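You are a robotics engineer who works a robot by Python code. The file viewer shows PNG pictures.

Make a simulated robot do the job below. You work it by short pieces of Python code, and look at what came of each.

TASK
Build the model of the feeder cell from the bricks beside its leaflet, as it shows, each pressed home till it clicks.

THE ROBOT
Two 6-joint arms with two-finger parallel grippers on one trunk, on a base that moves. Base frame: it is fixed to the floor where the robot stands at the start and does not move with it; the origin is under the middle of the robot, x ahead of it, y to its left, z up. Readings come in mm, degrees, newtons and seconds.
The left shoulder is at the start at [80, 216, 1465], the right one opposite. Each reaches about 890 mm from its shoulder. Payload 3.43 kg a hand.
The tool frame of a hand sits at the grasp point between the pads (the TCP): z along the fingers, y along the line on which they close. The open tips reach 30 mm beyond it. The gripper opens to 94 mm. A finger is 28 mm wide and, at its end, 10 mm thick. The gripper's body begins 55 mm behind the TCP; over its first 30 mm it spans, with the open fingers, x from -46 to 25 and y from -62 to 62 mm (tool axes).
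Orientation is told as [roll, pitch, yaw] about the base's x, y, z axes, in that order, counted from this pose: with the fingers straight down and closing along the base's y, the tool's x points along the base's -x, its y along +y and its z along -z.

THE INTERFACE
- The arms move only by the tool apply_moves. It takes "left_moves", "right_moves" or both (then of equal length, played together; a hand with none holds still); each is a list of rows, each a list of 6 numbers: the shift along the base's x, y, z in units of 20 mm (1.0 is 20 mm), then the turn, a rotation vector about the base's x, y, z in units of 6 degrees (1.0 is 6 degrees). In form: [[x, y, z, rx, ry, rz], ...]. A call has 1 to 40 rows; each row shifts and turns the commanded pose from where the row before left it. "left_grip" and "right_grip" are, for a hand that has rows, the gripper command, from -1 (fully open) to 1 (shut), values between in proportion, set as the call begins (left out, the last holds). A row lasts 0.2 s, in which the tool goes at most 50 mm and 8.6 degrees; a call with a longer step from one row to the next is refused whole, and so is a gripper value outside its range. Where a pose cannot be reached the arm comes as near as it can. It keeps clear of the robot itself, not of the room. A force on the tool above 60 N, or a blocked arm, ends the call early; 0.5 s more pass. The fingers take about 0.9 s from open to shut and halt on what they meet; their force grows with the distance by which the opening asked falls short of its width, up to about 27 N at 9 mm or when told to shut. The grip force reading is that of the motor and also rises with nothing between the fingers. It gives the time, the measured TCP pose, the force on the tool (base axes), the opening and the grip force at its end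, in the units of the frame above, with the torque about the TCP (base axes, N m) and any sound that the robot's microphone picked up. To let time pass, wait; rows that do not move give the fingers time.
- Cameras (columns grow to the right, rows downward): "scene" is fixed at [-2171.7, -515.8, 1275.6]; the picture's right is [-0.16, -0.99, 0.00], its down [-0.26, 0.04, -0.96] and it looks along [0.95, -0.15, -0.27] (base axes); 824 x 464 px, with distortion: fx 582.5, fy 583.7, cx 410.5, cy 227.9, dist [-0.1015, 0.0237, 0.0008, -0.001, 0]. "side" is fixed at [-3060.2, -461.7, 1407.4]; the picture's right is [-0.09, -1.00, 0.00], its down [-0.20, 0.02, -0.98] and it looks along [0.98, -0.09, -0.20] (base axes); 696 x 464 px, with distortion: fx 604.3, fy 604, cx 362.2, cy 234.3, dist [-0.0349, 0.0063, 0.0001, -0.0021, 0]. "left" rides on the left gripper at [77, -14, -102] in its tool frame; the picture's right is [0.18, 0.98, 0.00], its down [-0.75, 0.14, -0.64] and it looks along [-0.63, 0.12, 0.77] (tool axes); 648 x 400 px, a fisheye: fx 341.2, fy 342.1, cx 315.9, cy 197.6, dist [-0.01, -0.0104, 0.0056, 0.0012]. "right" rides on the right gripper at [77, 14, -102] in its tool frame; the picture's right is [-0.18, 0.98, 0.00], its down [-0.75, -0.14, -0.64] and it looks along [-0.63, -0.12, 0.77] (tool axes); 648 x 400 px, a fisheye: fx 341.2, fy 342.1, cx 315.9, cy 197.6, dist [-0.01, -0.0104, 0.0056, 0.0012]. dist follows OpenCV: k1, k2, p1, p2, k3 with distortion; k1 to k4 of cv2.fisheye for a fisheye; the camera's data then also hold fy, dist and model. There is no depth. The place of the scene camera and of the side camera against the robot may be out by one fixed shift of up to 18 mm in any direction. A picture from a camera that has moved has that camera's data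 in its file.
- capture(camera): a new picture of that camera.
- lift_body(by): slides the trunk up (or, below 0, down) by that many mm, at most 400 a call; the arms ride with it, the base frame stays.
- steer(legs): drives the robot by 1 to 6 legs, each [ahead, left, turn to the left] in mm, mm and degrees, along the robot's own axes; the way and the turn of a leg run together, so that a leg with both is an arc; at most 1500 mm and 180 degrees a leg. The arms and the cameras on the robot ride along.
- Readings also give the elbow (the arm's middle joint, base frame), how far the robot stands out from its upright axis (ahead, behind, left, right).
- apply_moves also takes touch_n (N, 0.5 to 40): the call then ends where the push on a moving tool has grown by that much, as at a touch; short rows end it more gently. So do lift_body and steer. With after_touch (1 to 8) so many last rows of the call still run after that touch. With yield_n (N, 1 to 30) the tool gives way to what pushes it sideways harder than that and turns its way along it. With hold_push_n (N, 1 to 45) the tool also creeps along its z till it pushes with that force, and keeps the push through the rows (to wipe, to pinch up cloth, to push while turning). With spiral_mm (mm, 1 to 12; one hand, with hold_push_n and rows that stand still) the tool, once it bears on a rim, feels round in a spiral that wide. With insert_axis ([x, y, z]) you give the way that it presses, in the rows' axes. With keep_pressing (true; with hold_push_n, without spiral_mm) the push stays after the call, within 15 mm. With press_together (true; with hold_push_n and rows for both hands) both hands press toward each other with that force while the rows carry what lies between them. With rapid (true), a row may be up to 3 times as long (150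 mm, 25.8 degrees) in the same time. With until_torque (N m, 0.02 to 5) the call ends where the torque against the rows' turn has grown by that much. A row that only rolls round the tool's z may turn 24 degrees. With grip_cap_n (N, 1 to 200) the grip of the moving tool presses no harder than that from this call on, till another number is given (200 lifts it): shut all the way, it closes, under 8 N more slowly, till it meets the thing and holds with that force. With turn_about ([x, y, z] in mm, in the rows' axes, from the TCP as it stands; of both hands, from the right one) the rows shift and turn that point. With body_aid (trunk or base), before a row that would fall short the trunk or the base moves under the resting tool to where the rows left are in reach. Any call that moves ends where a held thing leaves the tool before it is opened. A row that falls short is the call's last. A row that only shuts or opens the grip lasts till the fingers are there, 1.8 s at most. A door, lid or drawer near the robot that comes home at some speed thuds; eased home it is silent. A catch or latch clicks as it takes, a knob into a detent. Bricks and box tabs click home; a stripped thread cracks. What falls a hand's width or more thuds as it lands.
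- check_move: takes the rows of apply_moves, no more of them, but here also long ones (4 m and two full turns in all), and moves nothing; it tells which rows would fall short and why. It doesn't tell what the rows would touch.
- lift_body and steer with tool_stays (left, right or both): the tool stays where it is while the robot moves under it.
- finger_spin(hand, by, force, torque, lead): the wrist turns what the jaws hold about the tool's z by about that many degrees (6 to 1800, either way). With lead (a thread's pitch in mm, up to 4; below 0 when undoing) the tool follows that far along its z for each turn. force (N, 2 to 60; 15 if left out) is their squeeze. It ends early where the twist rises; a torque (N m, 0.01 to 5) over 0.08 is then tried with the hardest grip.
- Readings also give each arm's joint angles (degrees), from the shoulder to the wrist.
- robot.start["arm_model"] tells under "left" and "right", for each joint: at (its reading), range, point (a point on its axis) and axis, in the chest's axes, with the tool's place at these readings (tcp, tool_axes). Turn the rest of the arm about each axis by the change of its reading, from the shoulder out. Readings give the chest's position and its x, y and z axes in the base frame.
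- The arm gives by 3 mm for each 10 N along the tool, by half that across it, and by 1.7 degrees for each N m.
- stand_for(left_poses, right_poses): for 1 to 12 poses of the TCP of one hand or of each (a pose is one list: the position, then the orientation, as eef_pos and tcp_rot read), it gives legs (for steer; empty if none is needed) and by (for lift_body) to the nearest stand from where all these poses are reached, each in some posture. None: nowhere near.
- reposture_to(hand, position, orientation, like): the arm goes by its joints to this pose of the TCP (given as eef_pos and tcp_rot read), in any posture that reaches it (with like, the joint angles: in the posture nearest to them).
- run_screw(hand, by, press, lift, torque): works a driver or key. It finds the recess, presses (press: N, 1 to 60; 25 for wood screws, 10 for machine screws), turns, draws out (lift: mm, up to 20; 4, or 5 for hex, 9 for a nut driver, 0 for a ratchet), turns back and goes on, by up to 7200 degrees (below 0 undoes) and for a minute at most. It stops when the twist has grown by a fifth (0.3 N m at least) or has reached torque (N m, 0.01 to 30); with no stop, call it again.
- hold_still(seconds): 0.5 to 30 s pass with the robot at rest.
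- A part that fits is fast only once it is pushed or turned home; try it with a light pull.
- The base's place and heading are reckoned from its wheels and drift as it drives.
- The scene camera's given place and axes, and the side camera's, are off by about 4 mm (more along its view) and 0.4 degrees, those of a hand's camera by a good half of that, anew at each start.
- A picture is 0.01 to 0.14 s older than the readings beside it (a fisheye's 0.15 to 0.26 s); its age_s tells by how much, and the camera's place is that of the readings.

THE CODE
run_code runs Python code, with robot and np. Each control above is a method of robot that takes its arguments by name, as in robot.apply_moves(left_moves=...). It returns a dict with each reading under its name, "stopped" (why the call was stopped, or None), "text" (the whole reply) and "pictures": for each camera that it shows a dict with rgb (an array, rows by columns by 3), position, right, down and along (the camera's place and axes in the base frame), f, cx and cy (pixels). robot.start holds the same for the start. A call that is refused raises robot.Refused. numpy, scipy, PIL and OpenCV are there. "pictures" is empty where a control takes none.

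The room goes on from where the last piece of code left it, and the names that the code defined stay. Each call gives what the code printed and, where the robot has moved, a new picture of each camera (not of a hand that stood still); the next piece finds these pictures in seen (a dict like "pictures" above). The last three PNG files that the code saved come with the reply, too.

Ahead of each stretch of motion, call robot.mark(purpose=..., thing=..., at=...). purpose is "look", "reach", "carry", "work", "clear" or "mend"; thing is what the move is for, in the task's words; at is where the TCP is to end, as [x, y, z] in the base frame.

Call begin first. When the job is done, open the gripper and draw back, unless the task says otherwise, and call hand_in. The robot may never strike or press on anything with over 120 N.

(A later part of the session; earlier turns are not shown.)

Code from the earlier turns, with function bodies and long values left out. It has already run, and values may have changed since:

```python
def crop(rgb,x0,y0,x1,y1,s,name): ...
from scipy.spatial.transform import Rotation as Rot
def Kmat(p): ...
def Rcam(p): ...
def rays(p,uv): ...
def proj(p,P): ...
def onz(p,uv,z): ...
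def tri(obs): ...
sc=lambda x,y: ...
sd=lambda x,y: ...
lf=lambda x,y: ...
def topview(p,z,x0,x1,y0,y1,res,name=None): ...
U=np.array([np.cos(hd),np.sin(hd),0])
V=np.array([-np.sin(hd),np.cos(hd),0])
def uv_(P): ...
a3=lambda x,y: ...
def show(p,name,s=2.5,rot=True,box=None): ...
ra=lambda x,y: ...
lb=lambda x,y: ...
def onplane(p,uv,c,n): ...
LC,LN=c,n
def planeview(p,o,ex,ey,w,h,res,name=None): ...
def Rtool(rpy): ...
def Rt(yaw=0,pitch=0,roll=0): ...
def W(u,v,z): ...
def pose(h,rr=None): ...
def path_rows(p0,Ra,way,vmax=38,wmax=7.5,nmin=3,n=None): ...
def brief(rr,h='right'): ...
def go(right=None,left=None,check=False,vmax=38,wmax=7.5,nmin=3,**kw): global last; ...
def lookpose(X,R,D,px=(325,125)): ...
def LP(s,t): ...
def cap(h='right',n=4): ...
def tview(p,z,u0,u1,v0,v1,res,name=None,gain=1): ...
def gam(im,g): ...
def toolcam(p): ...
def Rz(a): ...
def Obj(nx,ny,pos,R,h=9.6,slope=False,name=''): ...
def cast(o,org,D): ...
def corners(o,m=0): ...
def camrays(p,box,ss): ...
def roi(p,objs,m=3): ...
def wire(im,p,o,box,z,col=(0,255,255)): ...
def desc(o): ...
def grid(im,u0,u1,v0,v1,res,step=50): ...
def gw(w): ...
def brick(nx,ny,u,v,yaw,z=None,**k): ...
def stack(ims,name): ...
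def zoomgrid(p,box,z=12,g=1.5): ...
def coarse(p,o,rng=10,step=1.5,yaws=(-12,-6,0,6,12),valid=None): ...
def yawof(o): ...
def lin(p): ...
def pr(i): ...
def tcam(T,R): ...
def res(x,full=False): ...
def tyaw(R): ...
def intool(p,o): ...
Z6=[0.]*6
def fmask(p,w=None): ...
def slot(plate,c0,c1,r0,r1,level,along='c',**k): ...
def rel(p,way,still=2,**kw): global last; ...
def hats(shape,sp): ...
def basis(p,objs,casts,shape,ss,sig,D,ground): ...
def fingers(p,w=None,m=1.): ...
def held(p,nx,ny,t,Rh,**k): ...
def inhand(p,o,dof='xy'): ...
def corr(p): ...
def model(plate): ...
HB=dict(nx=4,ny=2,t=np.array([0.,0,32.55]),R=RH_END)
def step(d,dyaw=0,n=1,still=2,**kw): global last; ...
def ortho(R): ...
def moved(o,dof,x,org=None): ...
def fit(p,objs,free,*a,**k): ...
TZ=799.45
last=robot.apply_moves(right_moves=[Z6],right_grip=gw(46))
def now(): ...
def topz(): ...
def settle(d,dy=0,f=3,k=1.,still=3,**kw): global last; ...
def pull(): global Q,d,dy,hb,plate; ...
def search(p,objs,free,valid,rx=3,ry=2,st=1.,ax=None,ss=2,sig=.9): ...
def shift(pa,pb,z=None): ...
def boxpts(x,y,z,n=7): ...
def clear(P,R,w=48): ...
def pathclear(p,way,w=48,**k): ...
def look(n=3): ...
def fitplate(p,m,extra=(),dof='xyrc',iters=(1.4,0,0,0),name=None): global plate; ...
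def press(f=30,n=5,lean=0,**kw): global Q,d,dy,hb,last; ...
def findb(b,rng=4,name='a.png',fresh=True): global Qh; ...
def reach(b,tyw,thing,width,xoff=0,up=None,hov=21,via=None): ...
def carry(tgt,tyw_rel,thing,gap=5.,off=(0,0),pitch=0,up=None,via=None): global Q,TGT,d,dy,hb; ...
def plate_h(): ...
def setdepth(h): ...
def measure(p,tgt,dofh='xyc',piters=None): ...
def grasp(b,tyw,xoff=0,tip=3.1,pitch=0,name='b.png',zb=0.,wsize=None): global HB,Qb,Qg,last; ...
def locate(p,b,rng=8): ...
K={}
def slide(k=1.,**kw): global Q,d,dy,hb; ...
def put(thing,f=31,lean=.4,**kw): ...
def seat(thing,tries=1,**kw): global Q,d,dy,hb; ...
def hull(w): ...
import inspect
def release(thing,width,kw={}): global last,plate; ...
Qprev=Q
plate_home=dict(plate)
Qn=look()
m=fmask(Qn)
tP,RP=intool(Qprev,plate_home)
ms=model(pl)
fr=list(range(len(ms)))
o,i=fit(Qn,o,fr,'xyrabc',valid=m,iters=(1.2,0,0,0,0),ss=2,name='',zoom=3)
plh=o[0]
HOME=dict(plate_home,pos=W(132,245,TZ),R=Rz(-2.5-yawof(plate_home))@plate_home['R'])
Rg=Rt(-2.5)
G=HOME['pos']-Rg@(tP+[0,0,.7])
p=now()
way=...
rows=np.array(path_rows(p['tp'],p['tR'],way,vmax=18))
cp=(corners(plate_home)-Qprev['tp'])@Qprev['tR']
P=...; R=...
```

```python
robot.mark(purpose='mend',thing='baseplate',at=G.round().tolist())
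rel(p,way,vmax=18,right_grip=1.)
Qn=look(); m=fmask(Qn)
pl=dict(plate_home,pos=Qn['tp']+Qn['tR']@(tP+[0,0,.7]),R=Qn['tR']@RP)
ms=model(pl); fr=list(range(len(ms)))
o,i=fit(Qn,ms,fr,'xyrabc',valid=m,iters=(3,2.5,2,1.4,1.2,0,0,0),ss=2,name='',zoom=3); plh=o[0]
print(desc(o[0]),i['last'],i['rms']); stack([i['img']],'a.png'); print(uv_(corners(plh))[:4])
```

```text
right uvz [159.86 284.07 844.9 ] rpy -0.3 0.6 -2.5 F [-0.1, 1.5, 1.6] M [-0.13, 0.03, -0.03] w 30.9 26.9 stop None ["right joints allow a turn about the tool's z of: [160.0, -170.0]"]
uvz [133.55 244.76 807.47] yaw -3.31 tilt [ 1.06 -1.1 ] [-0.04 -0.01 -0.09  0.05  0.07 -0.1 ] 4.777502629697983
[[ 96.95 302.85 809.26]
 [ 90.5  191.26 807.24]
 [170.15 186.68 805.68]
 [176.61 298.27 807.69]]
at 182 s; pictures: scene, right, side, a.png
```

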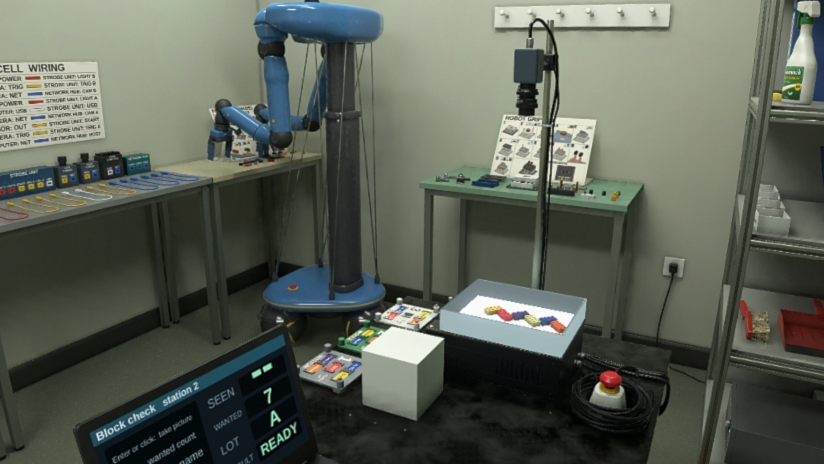

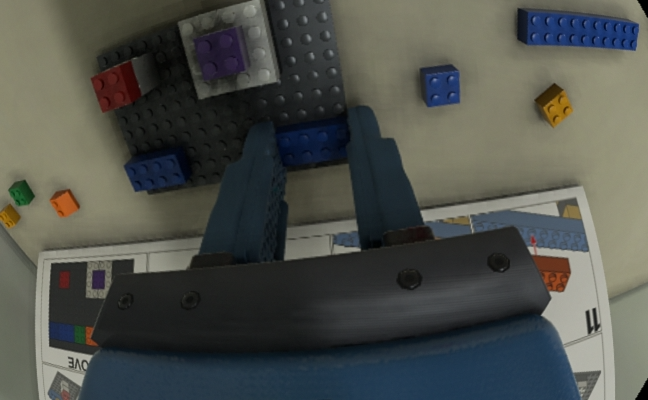

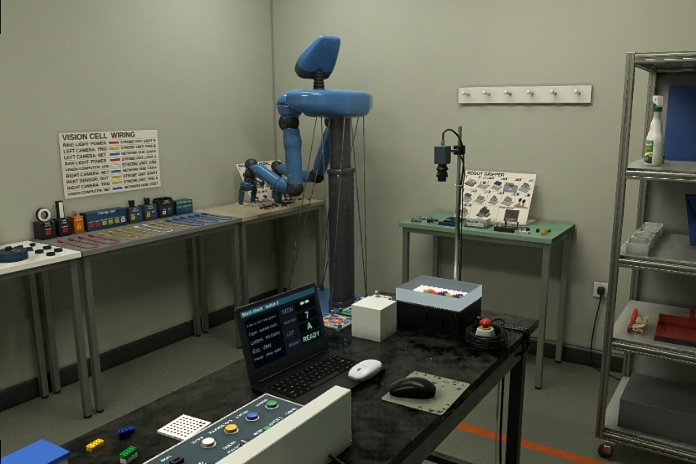

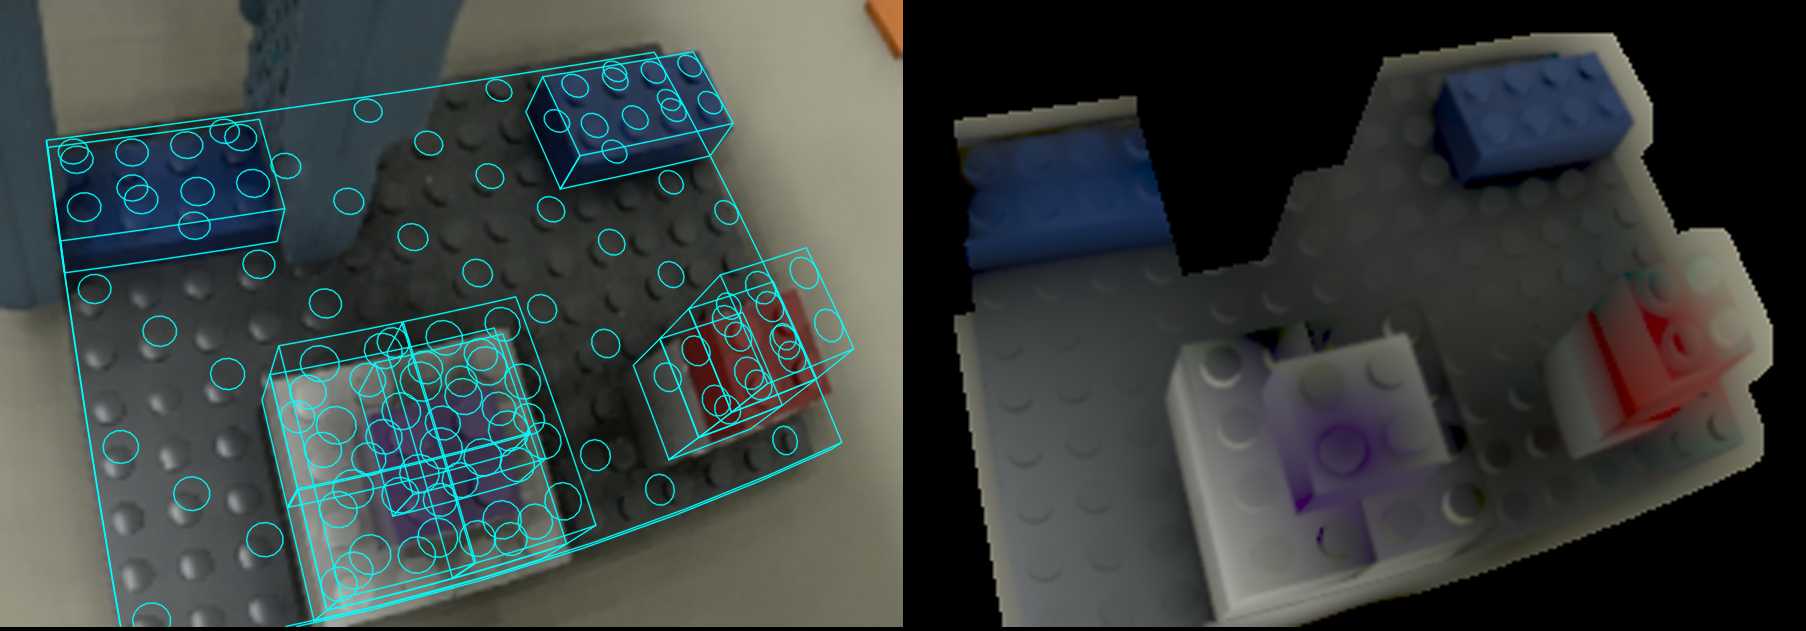

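```python
bpos=Qn['tp']+Qn['tR']@np.array([0,0,28.]); res_=[]
for ang in (-12,-8,-5,5,8,12):
    dR=Rot.from_rotvec(Qn['tR'][:,1]*np.radians(ang)).as_matrix()
    pl2=dict(pl,pos=bpos+dR@(pl['pos']-bpos),R=dR@pl['R'])
    if pl2['pos'][2]>pl['pos'][2]: continue
    o,i=fit(Qn,model(pl2),fr,'xyrabc',valid=m,iters=(3,2.5,2,1.4,1.2,0,0),ss=2,name='',zoom=3); res_.append((i['rms'],o,i))
    print(ang,desc(o[0]),i['rms'])
_,o,i=min(res_,key=lambda r:r[0])
o,i=fit(Qn,o,fr,'xyrabc',valid=m,iters=(1.2,0,0,0,0),ss=2,name='',zoom=3); plh=o[0]
print(desc(o[0]),i['last'],i['rms']); stack([i['img']],'a.png'); print(uv_(corners(plh))[:4])
```

```text
-12 uvz [133.84 245.4  804.91] yaw -3.02 tilt [-6.73  0.3 ] 2.5146101585231353
-8 uvz [133.84 245.4  804.92] yaw -3.02 tilt [-6.74  0.3 ] 2.5270073640580537
-5 uvz [134.02 244.6  804.9 ] yaw -3.07 tilt [-4.25 -0.17] 3.9925286368166346
uvz [133.83 245.39 804.91] yaw -3.04 tilt [-6.72  0.31] [ 0. -0.  0. -0. -0. -0.] 2.529399819947229
[[ 97.23 303.31 800.27]
 [ 91.3  191.67 800.17]
 [170.44 187.46 809.54]
 [176.36 299.1  809.64]]
at 182 s; pictures: a.png
```

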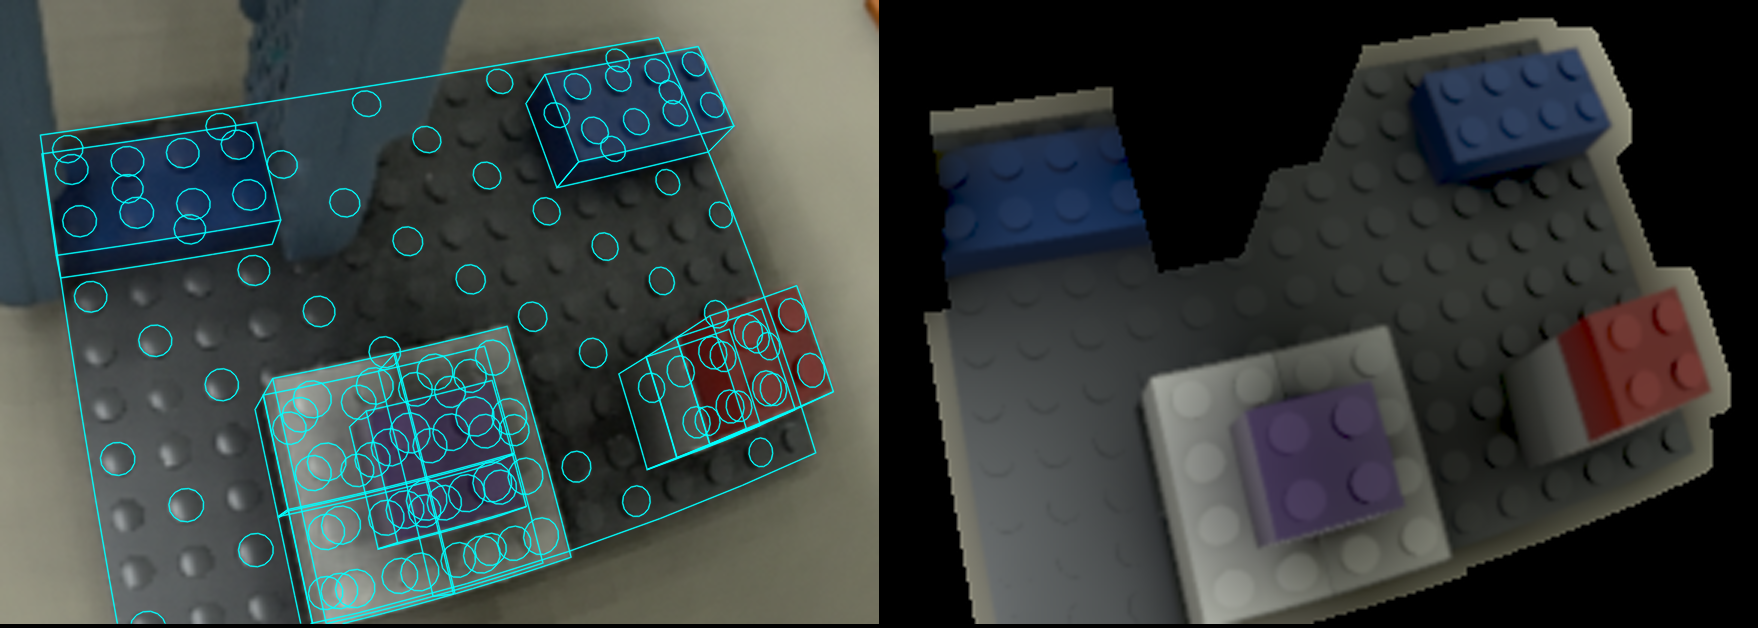

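```python
cs=corners(plh); E=(cs[0]+cs[1])/2; n_=plh['R'][:,2]; ax=np.cross(n_,[0,0,1]); ang=np.arcsin(np.linalg.norm(ax)); ax/=np.linalg.norm(ax)
dR=Rot.from_rotvec(ax*ang).as_matrix(); P2=E+dR@(Qn['tp']-E)+[0,0,.1]; R2=dR@Qn['tR']
print(uv_(P2),clear(P2,R2,44))
assert clear(P2,R2,44)[0]>8
robot.mark(purpose='mend',thing='baseplate',at=P2.round().tolist())
rel(Qn,[(P2,R2)],n=3)
pl=dict(plh,pos=E+dR@(plh['pos']-E),R=dR@plh['R'])
Qn=look(); m=fmask(Qn)
o,i=fit(Qn,model(pl),fr,'xyrabc',valid=m,iters=(2.5,2,1.4,1.2,0,0,0),ss=2,name='',zoom=3); plh=o[0]
print(desc(o[0]),i['last'],i['rms']); stack([i['img']],'a.png'); print(uv_(corners(plh))[:4])
```

```text
[[164.68 284.09 837.4 ]] (23.71664930815191, 289.9674732105409)
right uvz [164.07 284.67 837.4 ] rpy -0.2 6.8 -2.3 F [0.2, 0.1, -0.5] M [-0.05, -0.02, 0.0] w 30.9 26.4 stop None ["right joints allow a turn about the tool's z of: [160.0, -170.0]"]
uvz [133.33 246.07 800.7 ] yaw -2.83 tilt [-0.09  0.09] [-0.   -0.   -0.01 -0.01  0.01 -0.  ] 2.498172473868726
[[ 96.23 303.87 800.55]
 [ 90.72 192.2  800.72]
 [170.42 188.27 800.85]
 [175.93 299.93 800.68]]
at 183 s; pictures: scene, right, side, a.png
```

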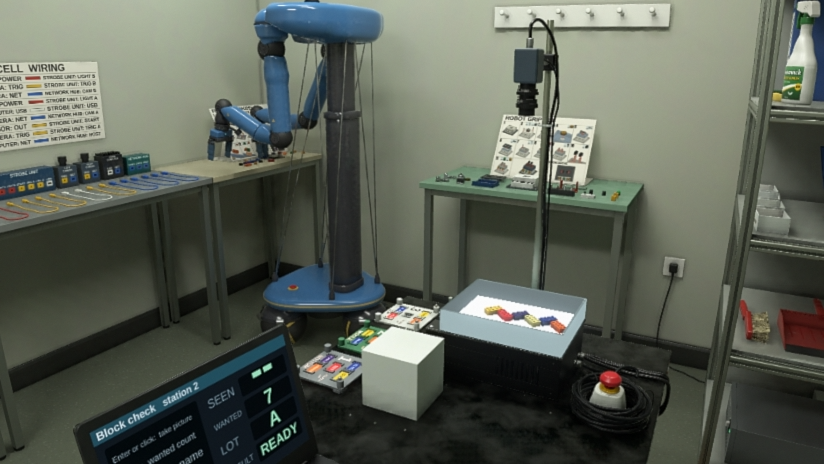

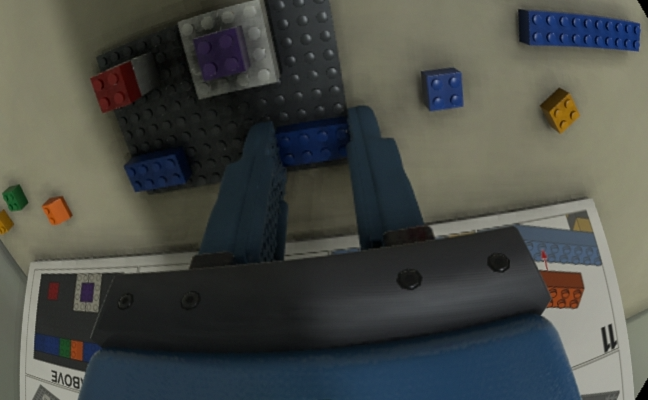

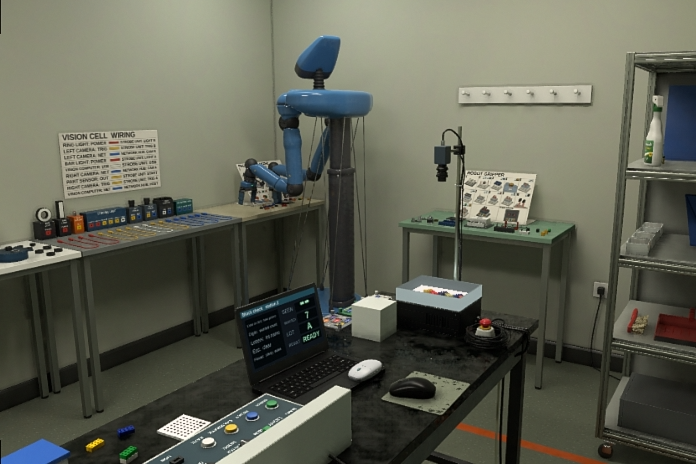

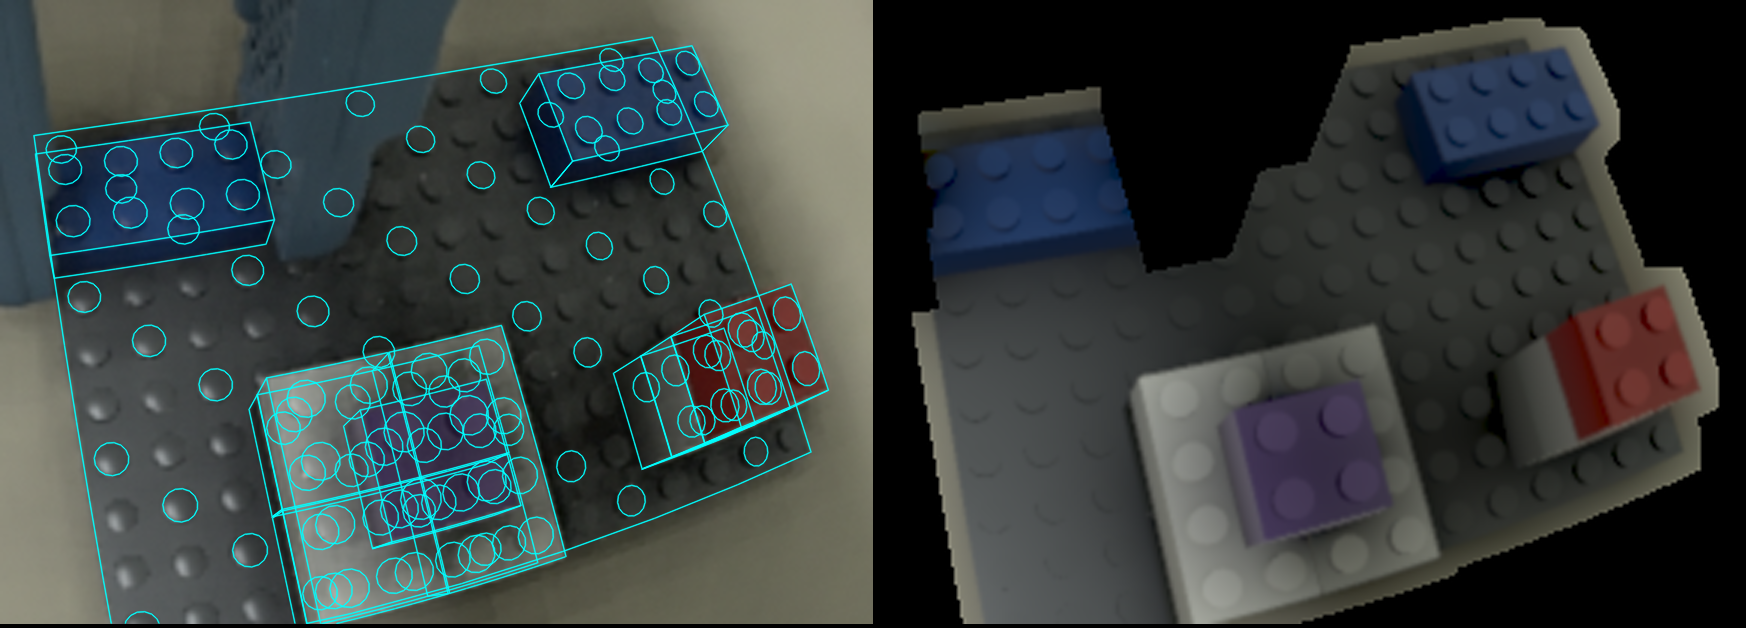

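```python
print('leaflet corners now',uv_(onz(Qn,[(592,198),(28,262)],TZ)))
plate=dict(plate_home,pos=np.r_[plh['pos'][:2],TZ],R=Rz(yawof(plh)-yawof(plate_home))@plate_home['R']); print(desc(plate))
def reach(b,tyw,thing,width,xoff=0,up=None,hov=21,via=None):
    global last
    p=now(); R=Rt(tyw); G=b['pos']+[0,0,33]-Rt(tyw)[:,0]*xoff; H=G+[0,0,hov]
    zc=max(topz()+30+12,p['tp'][2]+18) if up is None else up
    robot.mark(purpose='reach',thing=thing,at=G.round().tolist())
    way=[(np.r_[p['tp'][:2],zc+8],Rt(tyaw(p['tR'])))]+(via or [])+[(np.r_[H[:2],max(zc,H[2]+10)],R),(H,R)]
    w0=last['right_gripper_width']
    c_=pathclear(p,way,max(width,w0),vmax=34)
    if c_[0][0]<8 or c_[0][1]<25 or 'every row' not in c_[1]: raise Exception(str(c_))
    rows=path_rows(p['tp'],p['tR'],way,vmax=34)+[Z6]*2
    if width<w0-1:   # narrow the fingers only once they are above the brick just let go
        k=int(np.argmax(np.cumsum(np.array(rows)[:,2])*20>13))+1
        last=robot.apply_moves(right_moves=rows[:k]); rows=rows[k:]
    last=robot.apply_moves(right_moves=rows,right_grip=gw(width)); brief(last)
robot.mark(purpose='clear',thing='baseplate',at=(Qn['tp']+[0,0,25]).round().tolist())
last=robot.apply_moves(right_moves=[Z6],right_grip=gw(42)); brief(last)
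assert last['right_gripper_width']>40
b=K['y4']
reach(b,yawof(b),'first yellow 2x2 brick',31,xoff=2)
b=findb(b,5)
```

```text
leaflet corners now [[232.51 455.11 799.45]
 [207.06  12.33 799.45]]
uvz [133.33 246.07 799.45] yaw -2.83 tilt [0. 0.]
right uvz [164.27 284.57 837.  ] rpy -0.2 7.0 -2.4 F [-0.9, -0.3, -0.6] M [-0.01, -0.02, 0.04] w 41.6 0.2 stop None ["right joints allow a turn about the tool's z of: [160.0, -170.0]"]
right uvz [166.48 412.54 852.2 ] rpy 0.0 -0.2 34.7 F [0.9, 0.2, -0.1] M [-0.04, -0.01, 0.0] w 30.8 0.0 stop None ["right joints allow a turn about the tool's z of: [180.0, -150.0]"]
brick uvz [165.14 410.39 799.45] yaw 35.04 tilt [0. 0.] | free depth uvz [165.96 410.74 797.63] yaw 35.02 tilt [0. 0.] rms 2.6 tp [166.42 412.4  852.62]
at 187 s; pictures: scene, right, side, a.png
```

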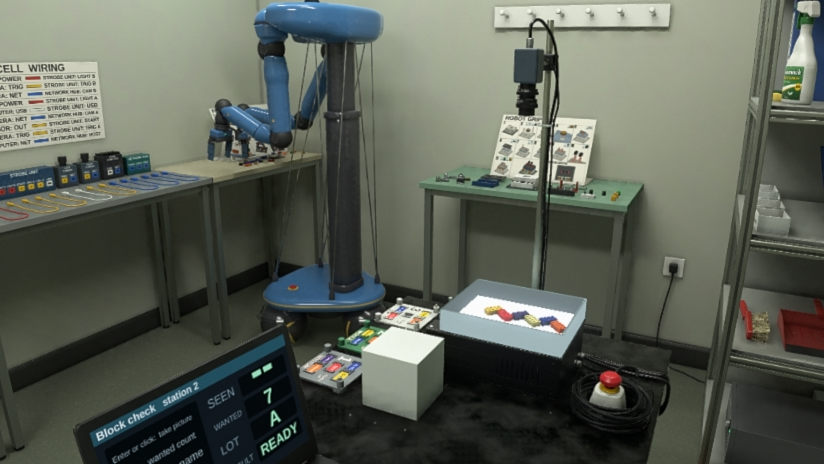

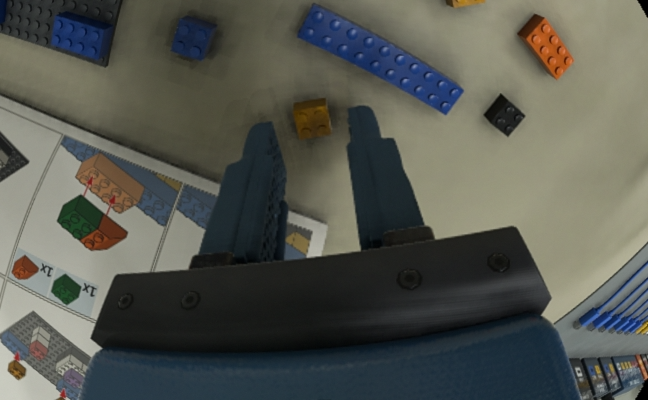

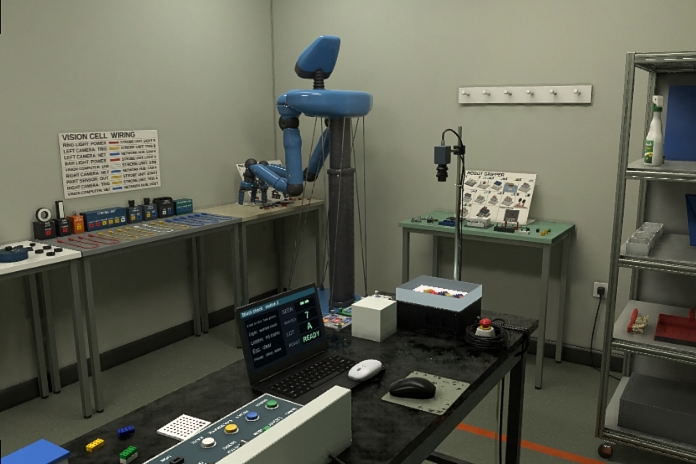

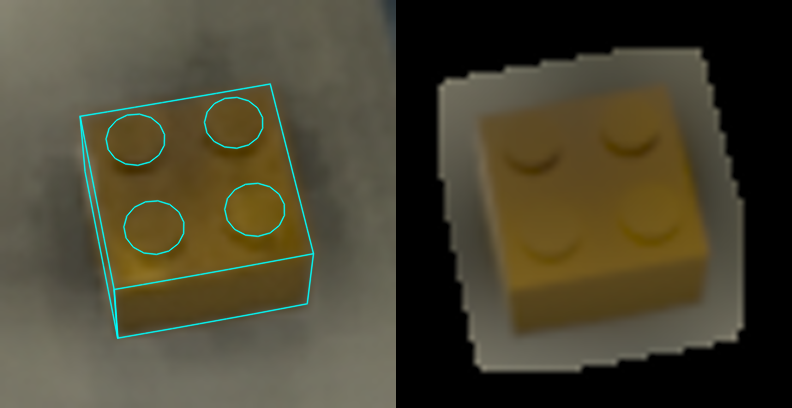

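```python
grasp(b,yawof(b),xoff=2,tip=3.5,zb=-1)
```

```text
right uvz [166.86 411.06 832.9 ] rpy 0.0 0.2 35.0 F [0.0, 0.1, -0.4] M [0.01, 0.0, -0.01] w 30.8 0.1 stop None ["right joints allow a turn about the tool's z of: [180.0, -150.0]"]
before closing [ 1.69  0.18 34.56] dyaw -1.33 rms 2.7
right uvz [167.08 411.1  832.7 ] rpy 0.0 0.2 35.0 F [-0.4, -0.5, 0.2] M [0.0, -0.03, -0.01] w 14.8 26.9 stop None ["right joints allow a turn about the tool's z of: [180.0, -150.0]"]
heights [33.54 33.5 ] by size 34.39 dz -0.16 expected [ 2.26  0.   33.5 ] in hand [ 2.06  0.02 33.5 ] dyaw 0.27 sd [0.1  0.05 0.42] rms 2.6
at 189 s; pictures: scene, right, side, b.png
```

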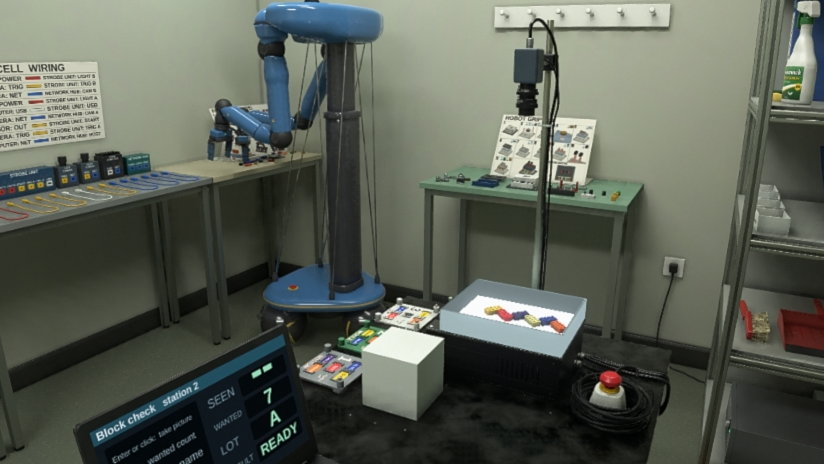

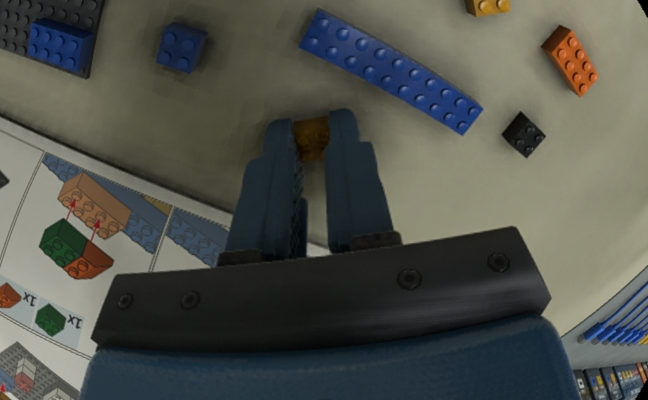

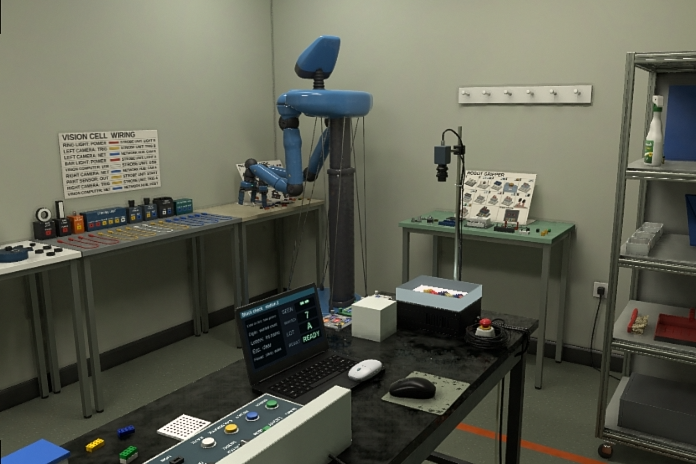

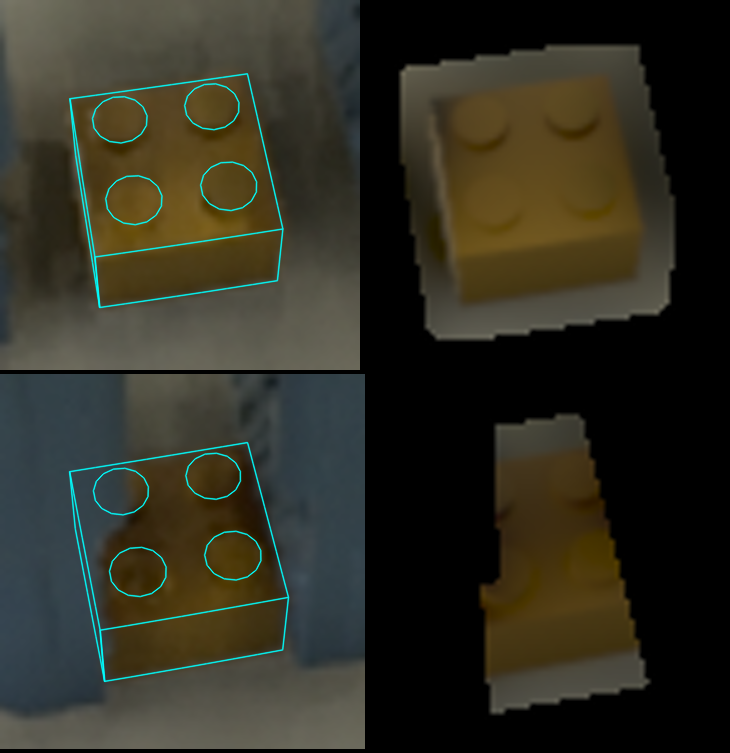

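```python
setdepth(33.3); BIAS=V*.15-U*.1
carry((2,4,1,3,1),0,'first yellow 2x2 brick',gap=4.5)
```

```text
right uvz [160.72 275.76 850.1 ] rpy 0.1 -0.2 -2.7 F [-0.3, 0.3, 0.8] M [0.01, 0.05, 0.0] w 14.9 26.7 stop None ["right joints allow a turn about the tool's z of: [160.0, -170.0]"]
plate uvz [132.32 245.72 800.01] yaw -2.79 tilt [0. 0.] last [ 0.01 -0.01 -0.03 -0.01] rms 2.4 tries 1
held [ 2.16 -0.05 33.3 ] was [ 2.17 -0.05 33.3 ] dyaw 0.27 rms 2.2
to go u -0.12 v 0.54 z -4.62 yaw -0.07
at 191 s; pictures: scene, right, side, a.png
```

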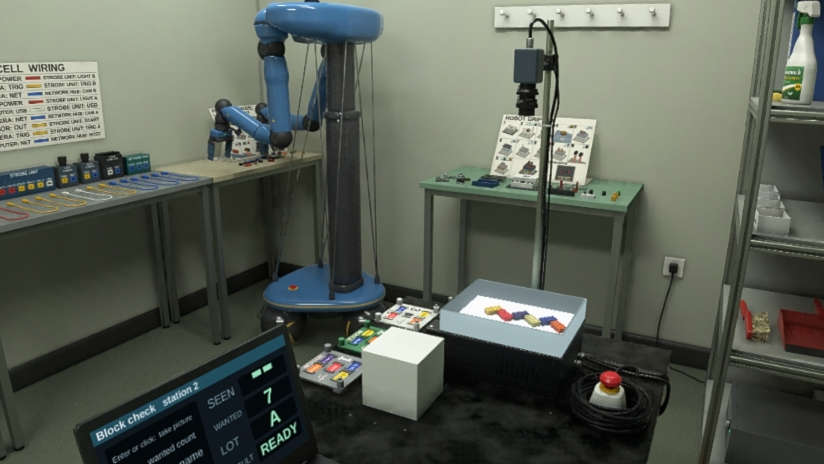

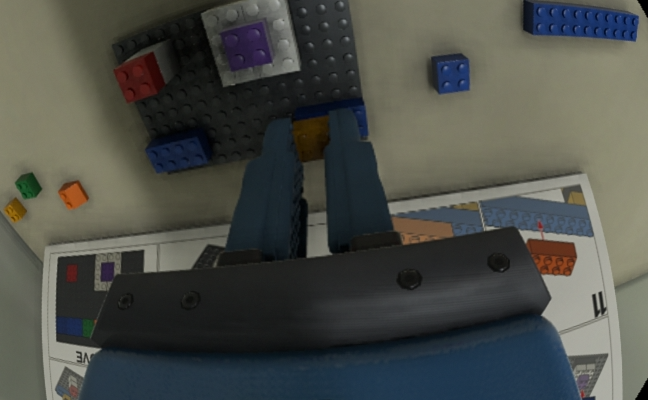

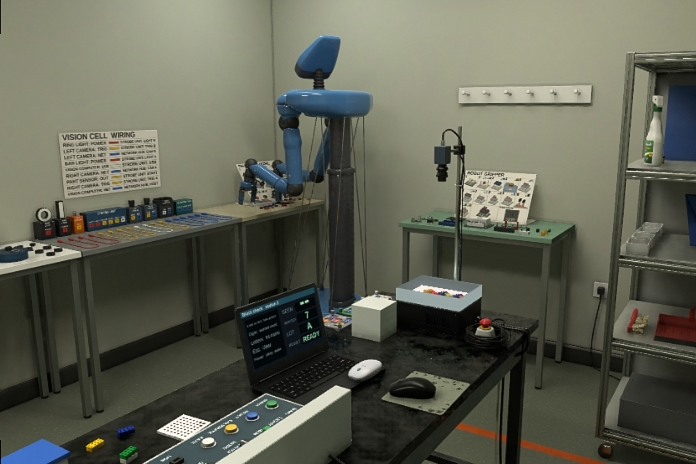

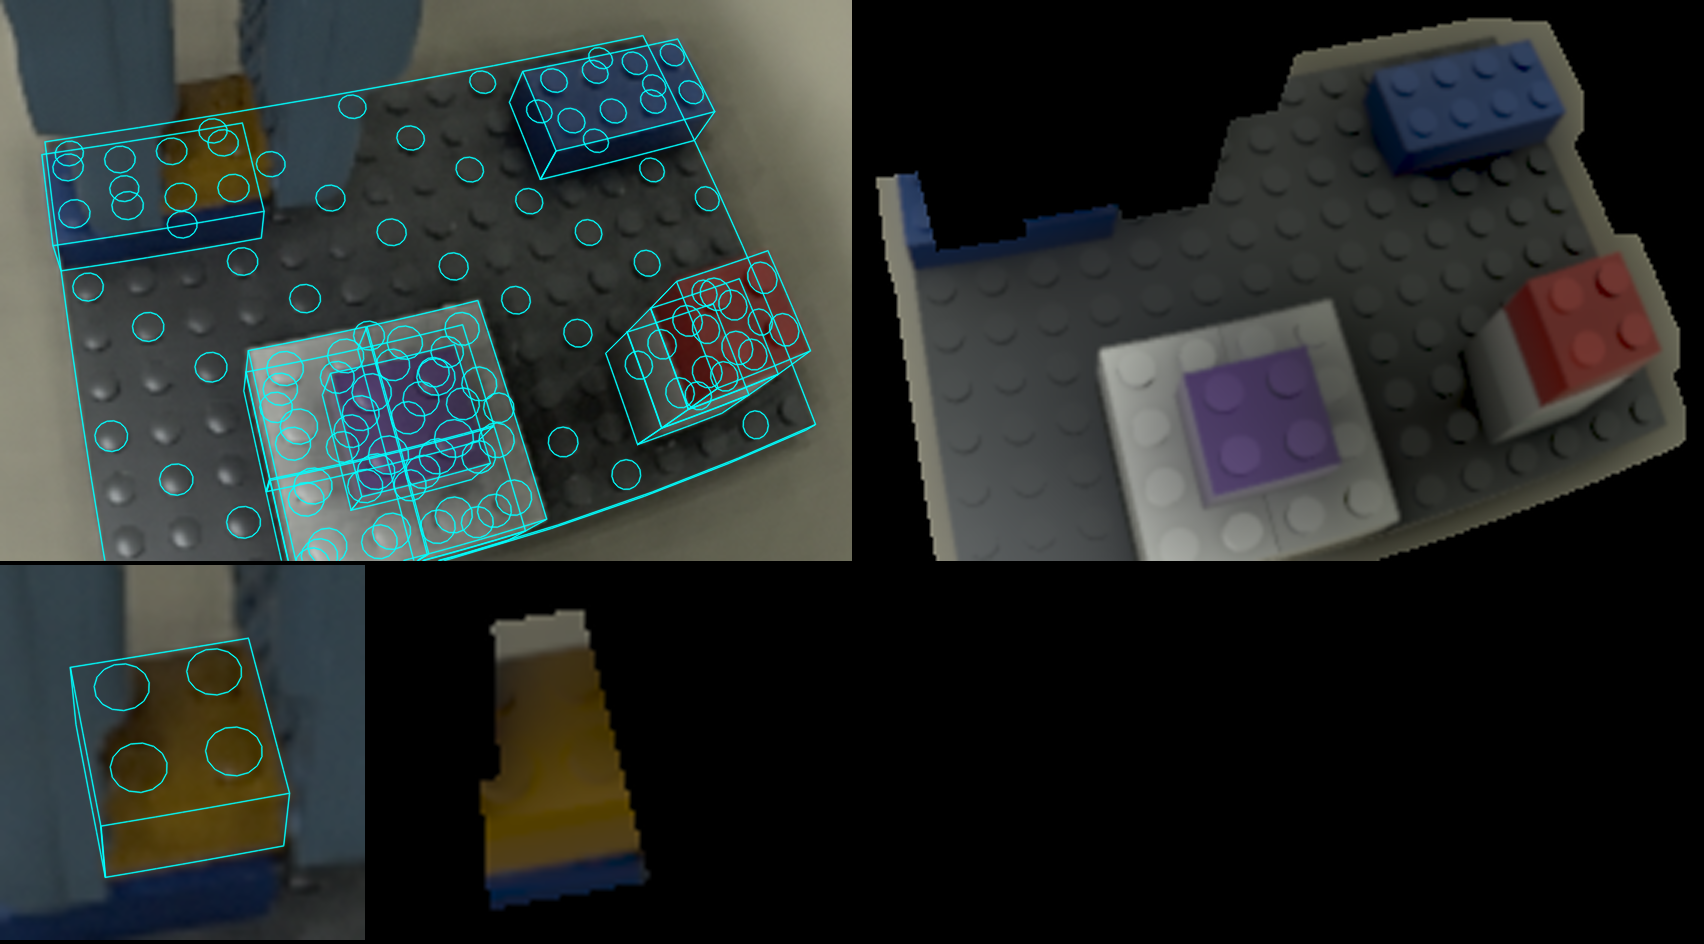

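```python
ok=put('first yellow 2x2 brick',f=31); print(ok)
```

```text
right uvz [161.56 276.15 845.8 ] rpy 0.1 -0.1 -2.8 F [0.2, -0.1, 6.0] M [-0.02, 0.01, -0.06] w 14.9 27.4 stop None ["right joints allow a turn about the tool's z of: [160.0, -170.0]"]
plate uvz [133.39 245.89 799.19] yaw -2.69 tilt [0. 0.] last [ 0.02  0.    0.   -0.02] rms 2.4 tries 1
held [ 2.2  -0.04 33.3 ] was [ 2.17 -0.05 33.3 ] dyaw 0.29 rms 2.1
to go u -0.33 v 0.14 z -1.03 yaw 0.08
right uvz [160.15 276.33 844.7 ] rpy 0.1 0.1 -2.7 F [0.3, -3.9, 31.9] M [-0.17, 0.07, 0.05] w 14.9 26.7 stop None ["right joints allow a turn about the tool's z of: [160.0, -170.0]", 'heard: click']
right uvz [160.17 276.47 844.8 ] rpy 0.0 0.1 -2.7 F [-0.9, 0.8, -0.3] M [0.05, -0.03, 0.04] w 15.0 27.2 stop None ["right joints allow a turn about the tool's z of: [160.0, -170.0]"]
plate uvz [133.38 245.62 799.5 ] yaw -2.62 tilt [0. 0.] last [ 0.01 -0.   -0.   -0.01] rms 2.4 tries 1
held [ 2.1  -0.13 33.29] was [ 2.17 -0.05 33.3 ] dyaw 0.25 rms 2.2
to go u -0.51 v 0.13 z 0.85 yaw 0.06
CLICK
True
at 195 s; pictures: scene, right, side, a.png
```

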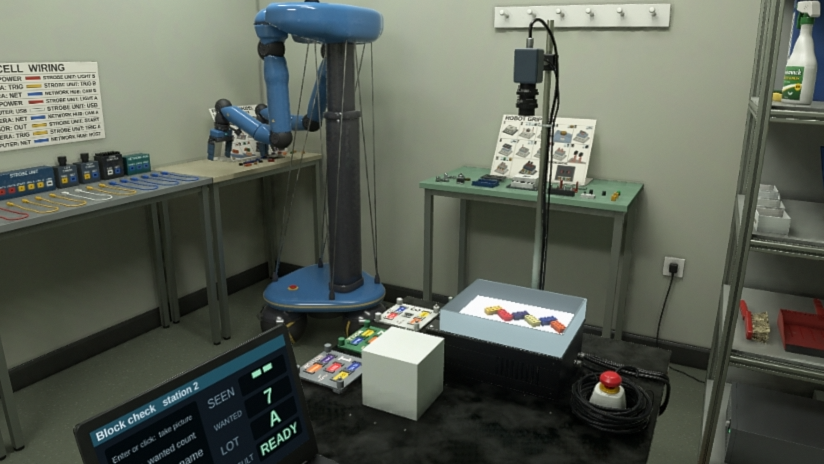

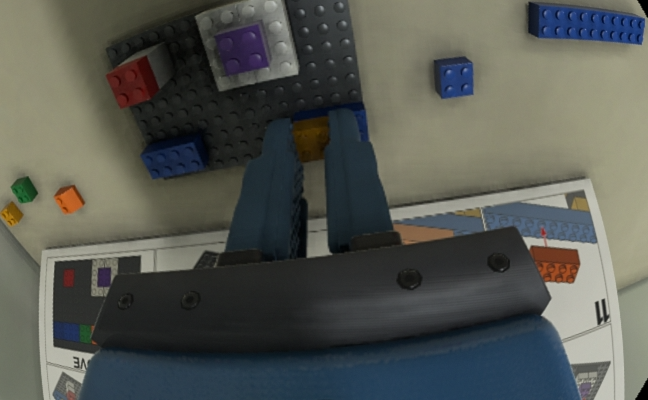

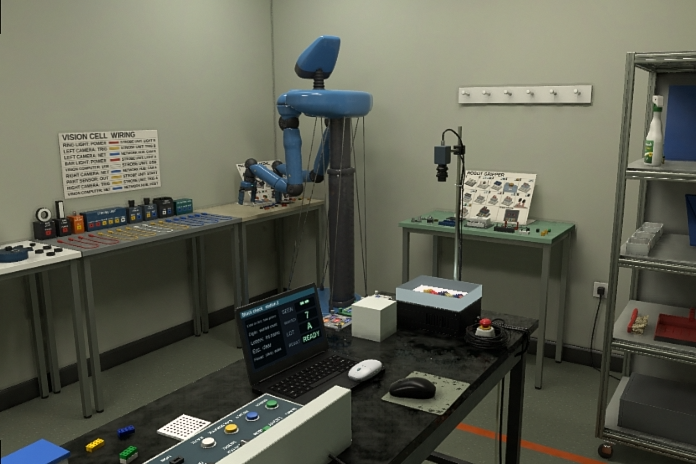

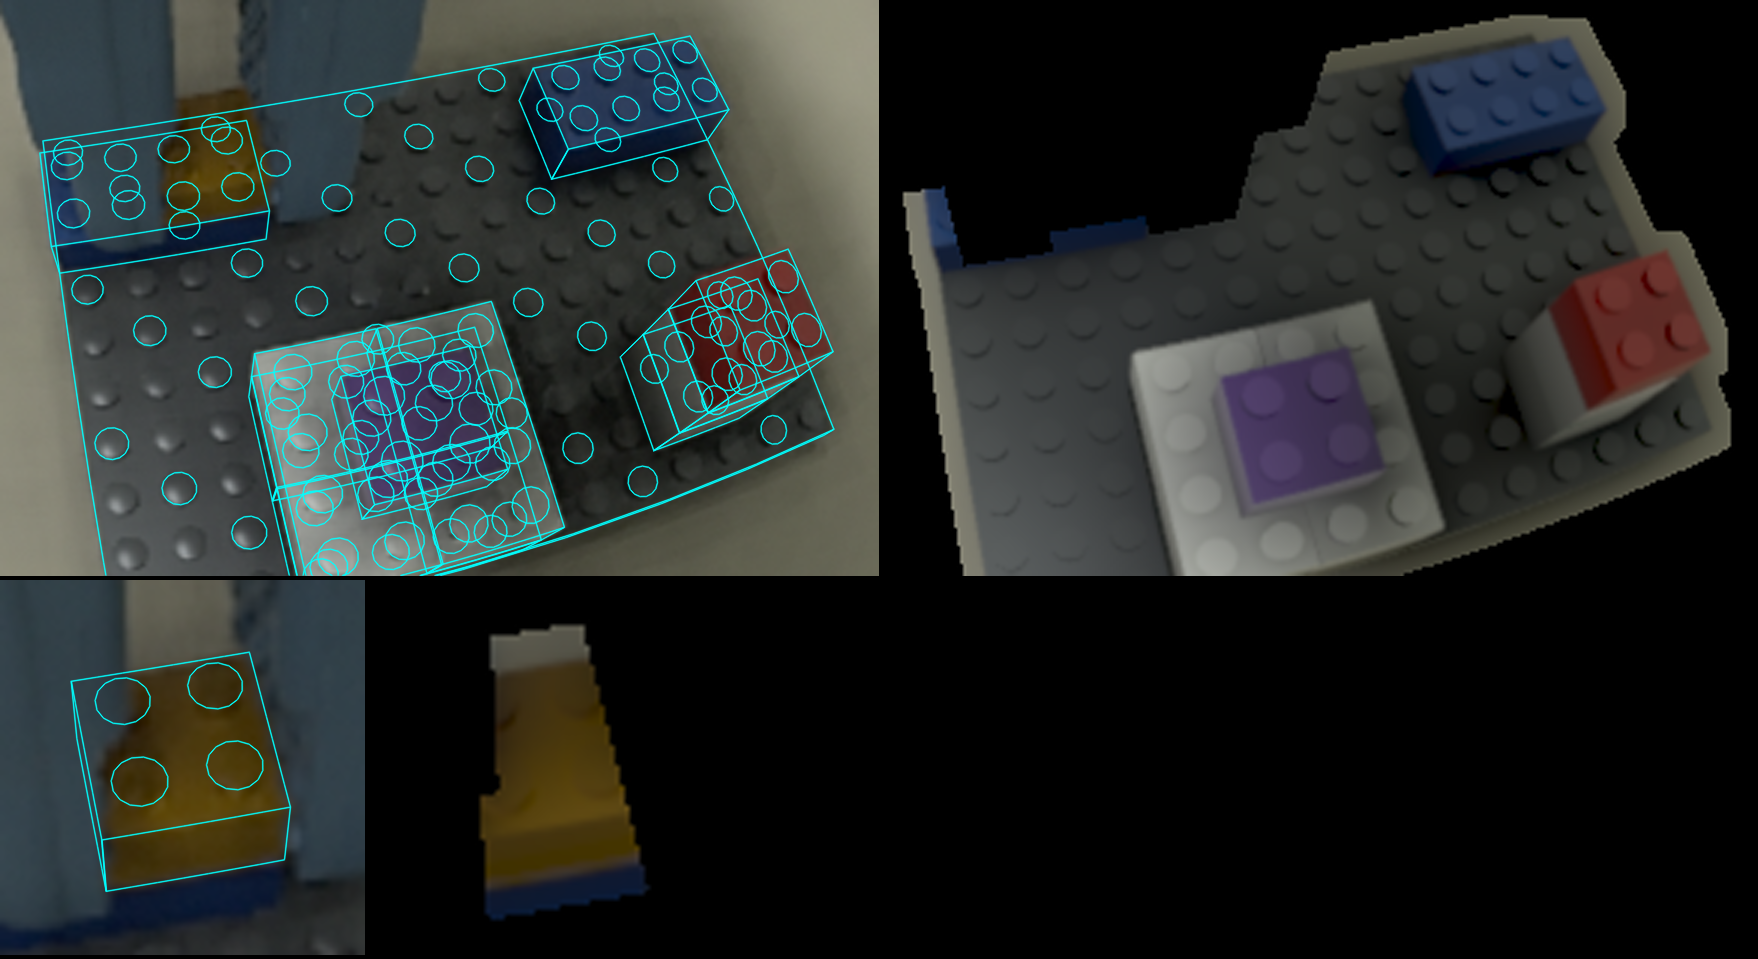

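```python
release('first yellow 2x2 brick',27)
b=K['y1']
reach(b,yawof(b),'second yellow 2x2 brick',32,xoff=2)
b=findb(b,5)
```

```text
right uvz [161.57 276.79 845.6 ] rpy 0.0 0.1 -2.7 F [0.1, -0.6, -0.4] M [0.0, 0.01, 0.02] w 26.9 0.0 stop None ["right joints allow a turn about the tool's z of: [160.0, -170.0]"]
right uvz [ 93.75  32.9  852.5 ] rpy 0.1 0.1 3.1 F [0.6, 0.5, -0.1] M [0.0, 0.02, 0.03] w 31.7 0.0 stop None ["right joints allow a turn about the tool's z of: [200.0, -130.0]"]
brick uvz [ 92.76  33.88 799.45] yaw 3.80 tilt [0. 0.] | free depth uvz [ 94.09  33.72 796.75] yaw 3.91 tilt [0. 0.] rms 2.4 tp [ 94.53  32.92 852.95]
at 199 s; pictures: scene, right, side, a.png
```

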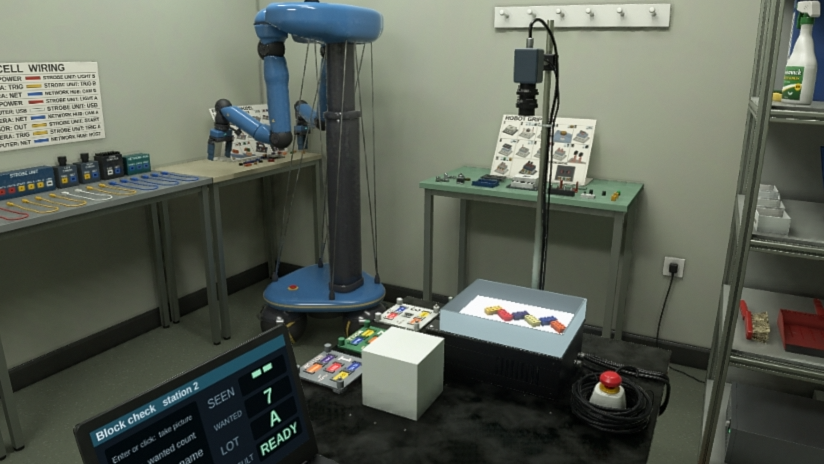

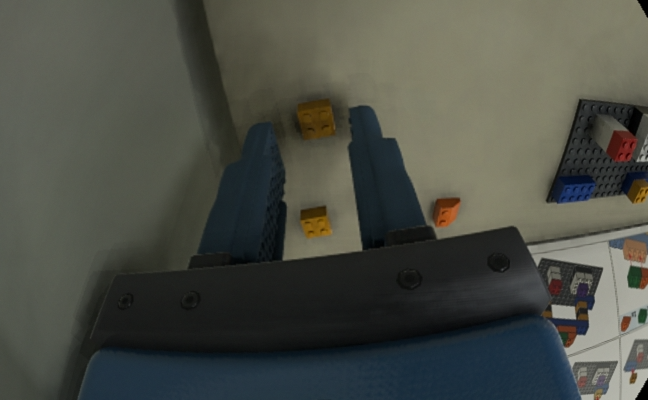

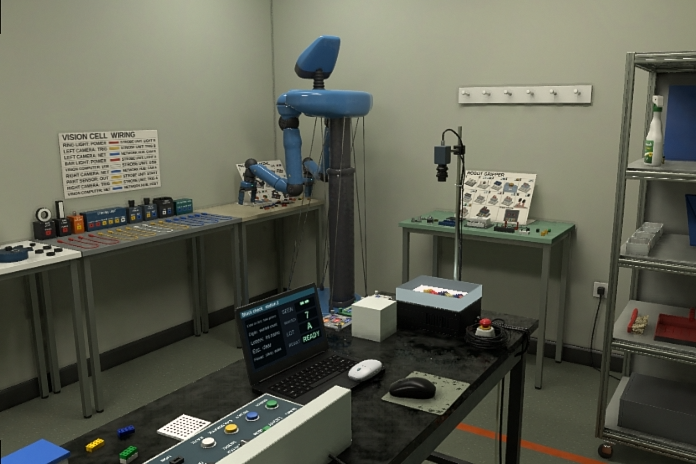

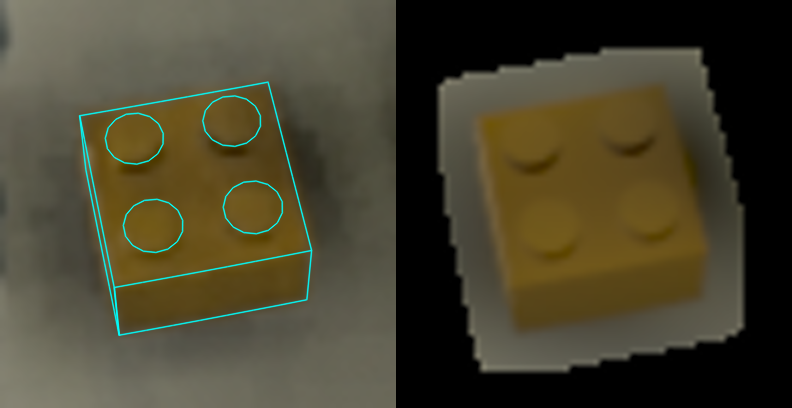

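```python
grasp(b,yawof(b),xoff=2,tip=3.3,zb=-1)
setdepth(HB['t'][2]-.35)
assert 31.5<HB['t'][2]<35.5 and abs(HB['t'][0]-2)<2
carry((10,12,1,3,1),0,'second yellow 2x2 brick',gap=4.5)
```

```text
right uvz [ 96.    34.89 833.2 ] rpy 0.1 0.1 4.1 F [-0.6, 0.3, 0.2] M [0.02, -0.03, -0.01] w 31.7 0.1 stop None ["right joints allow a turn about the tool's z of: [200.0, -130.0]"]
before closing [ 1.52 -0.74 35.33] dyaw -0.76 rms 2.4
right uvz [ 96.07  34.82 833.  ] rpy 0.1 0.1 4.1 F [-0.7, -0.1, 0.5] M [0.01, 0.01, 0.02] w 14.6 27.0 stop None ["right joints allow a turn about the tool's z of: [200.0, -130.0]"]
heights [34.15 33.85] by size 35.38 dz 0.05 expected [ 2.22  0.   34.06] in hand [ 2.12 -0.43 34.06] dyaw -0.03 sd [0.07 0.06 0.4 ] rms 2.1
right uvz [157.16 212.34 851.2 ] rpy 0.2 -0.3 -2.9 F [0.2, 0.9, -0.1] M [0.0, -0.02, 0.0] w 14.6 27.1 stop None ["right joints allow a turn about the tool's z of: [170.0, -160.0]"]
plate uvz [133.49 246.34 799.32] yaw -2.58 tilt [0. 0.] last [-0.   -0.01  0.02 -0.01] rms 3.4 tries 1
held [ 2.23  0.18 33.72] was [ 2.31 -0.05 33.71] dyaw 0.19 rms 2.0
to go u 1.26 v 0.44 z -5.43 yaw 0.13
at 204 s; pictures: scene, right, side, b.png, a.png
```

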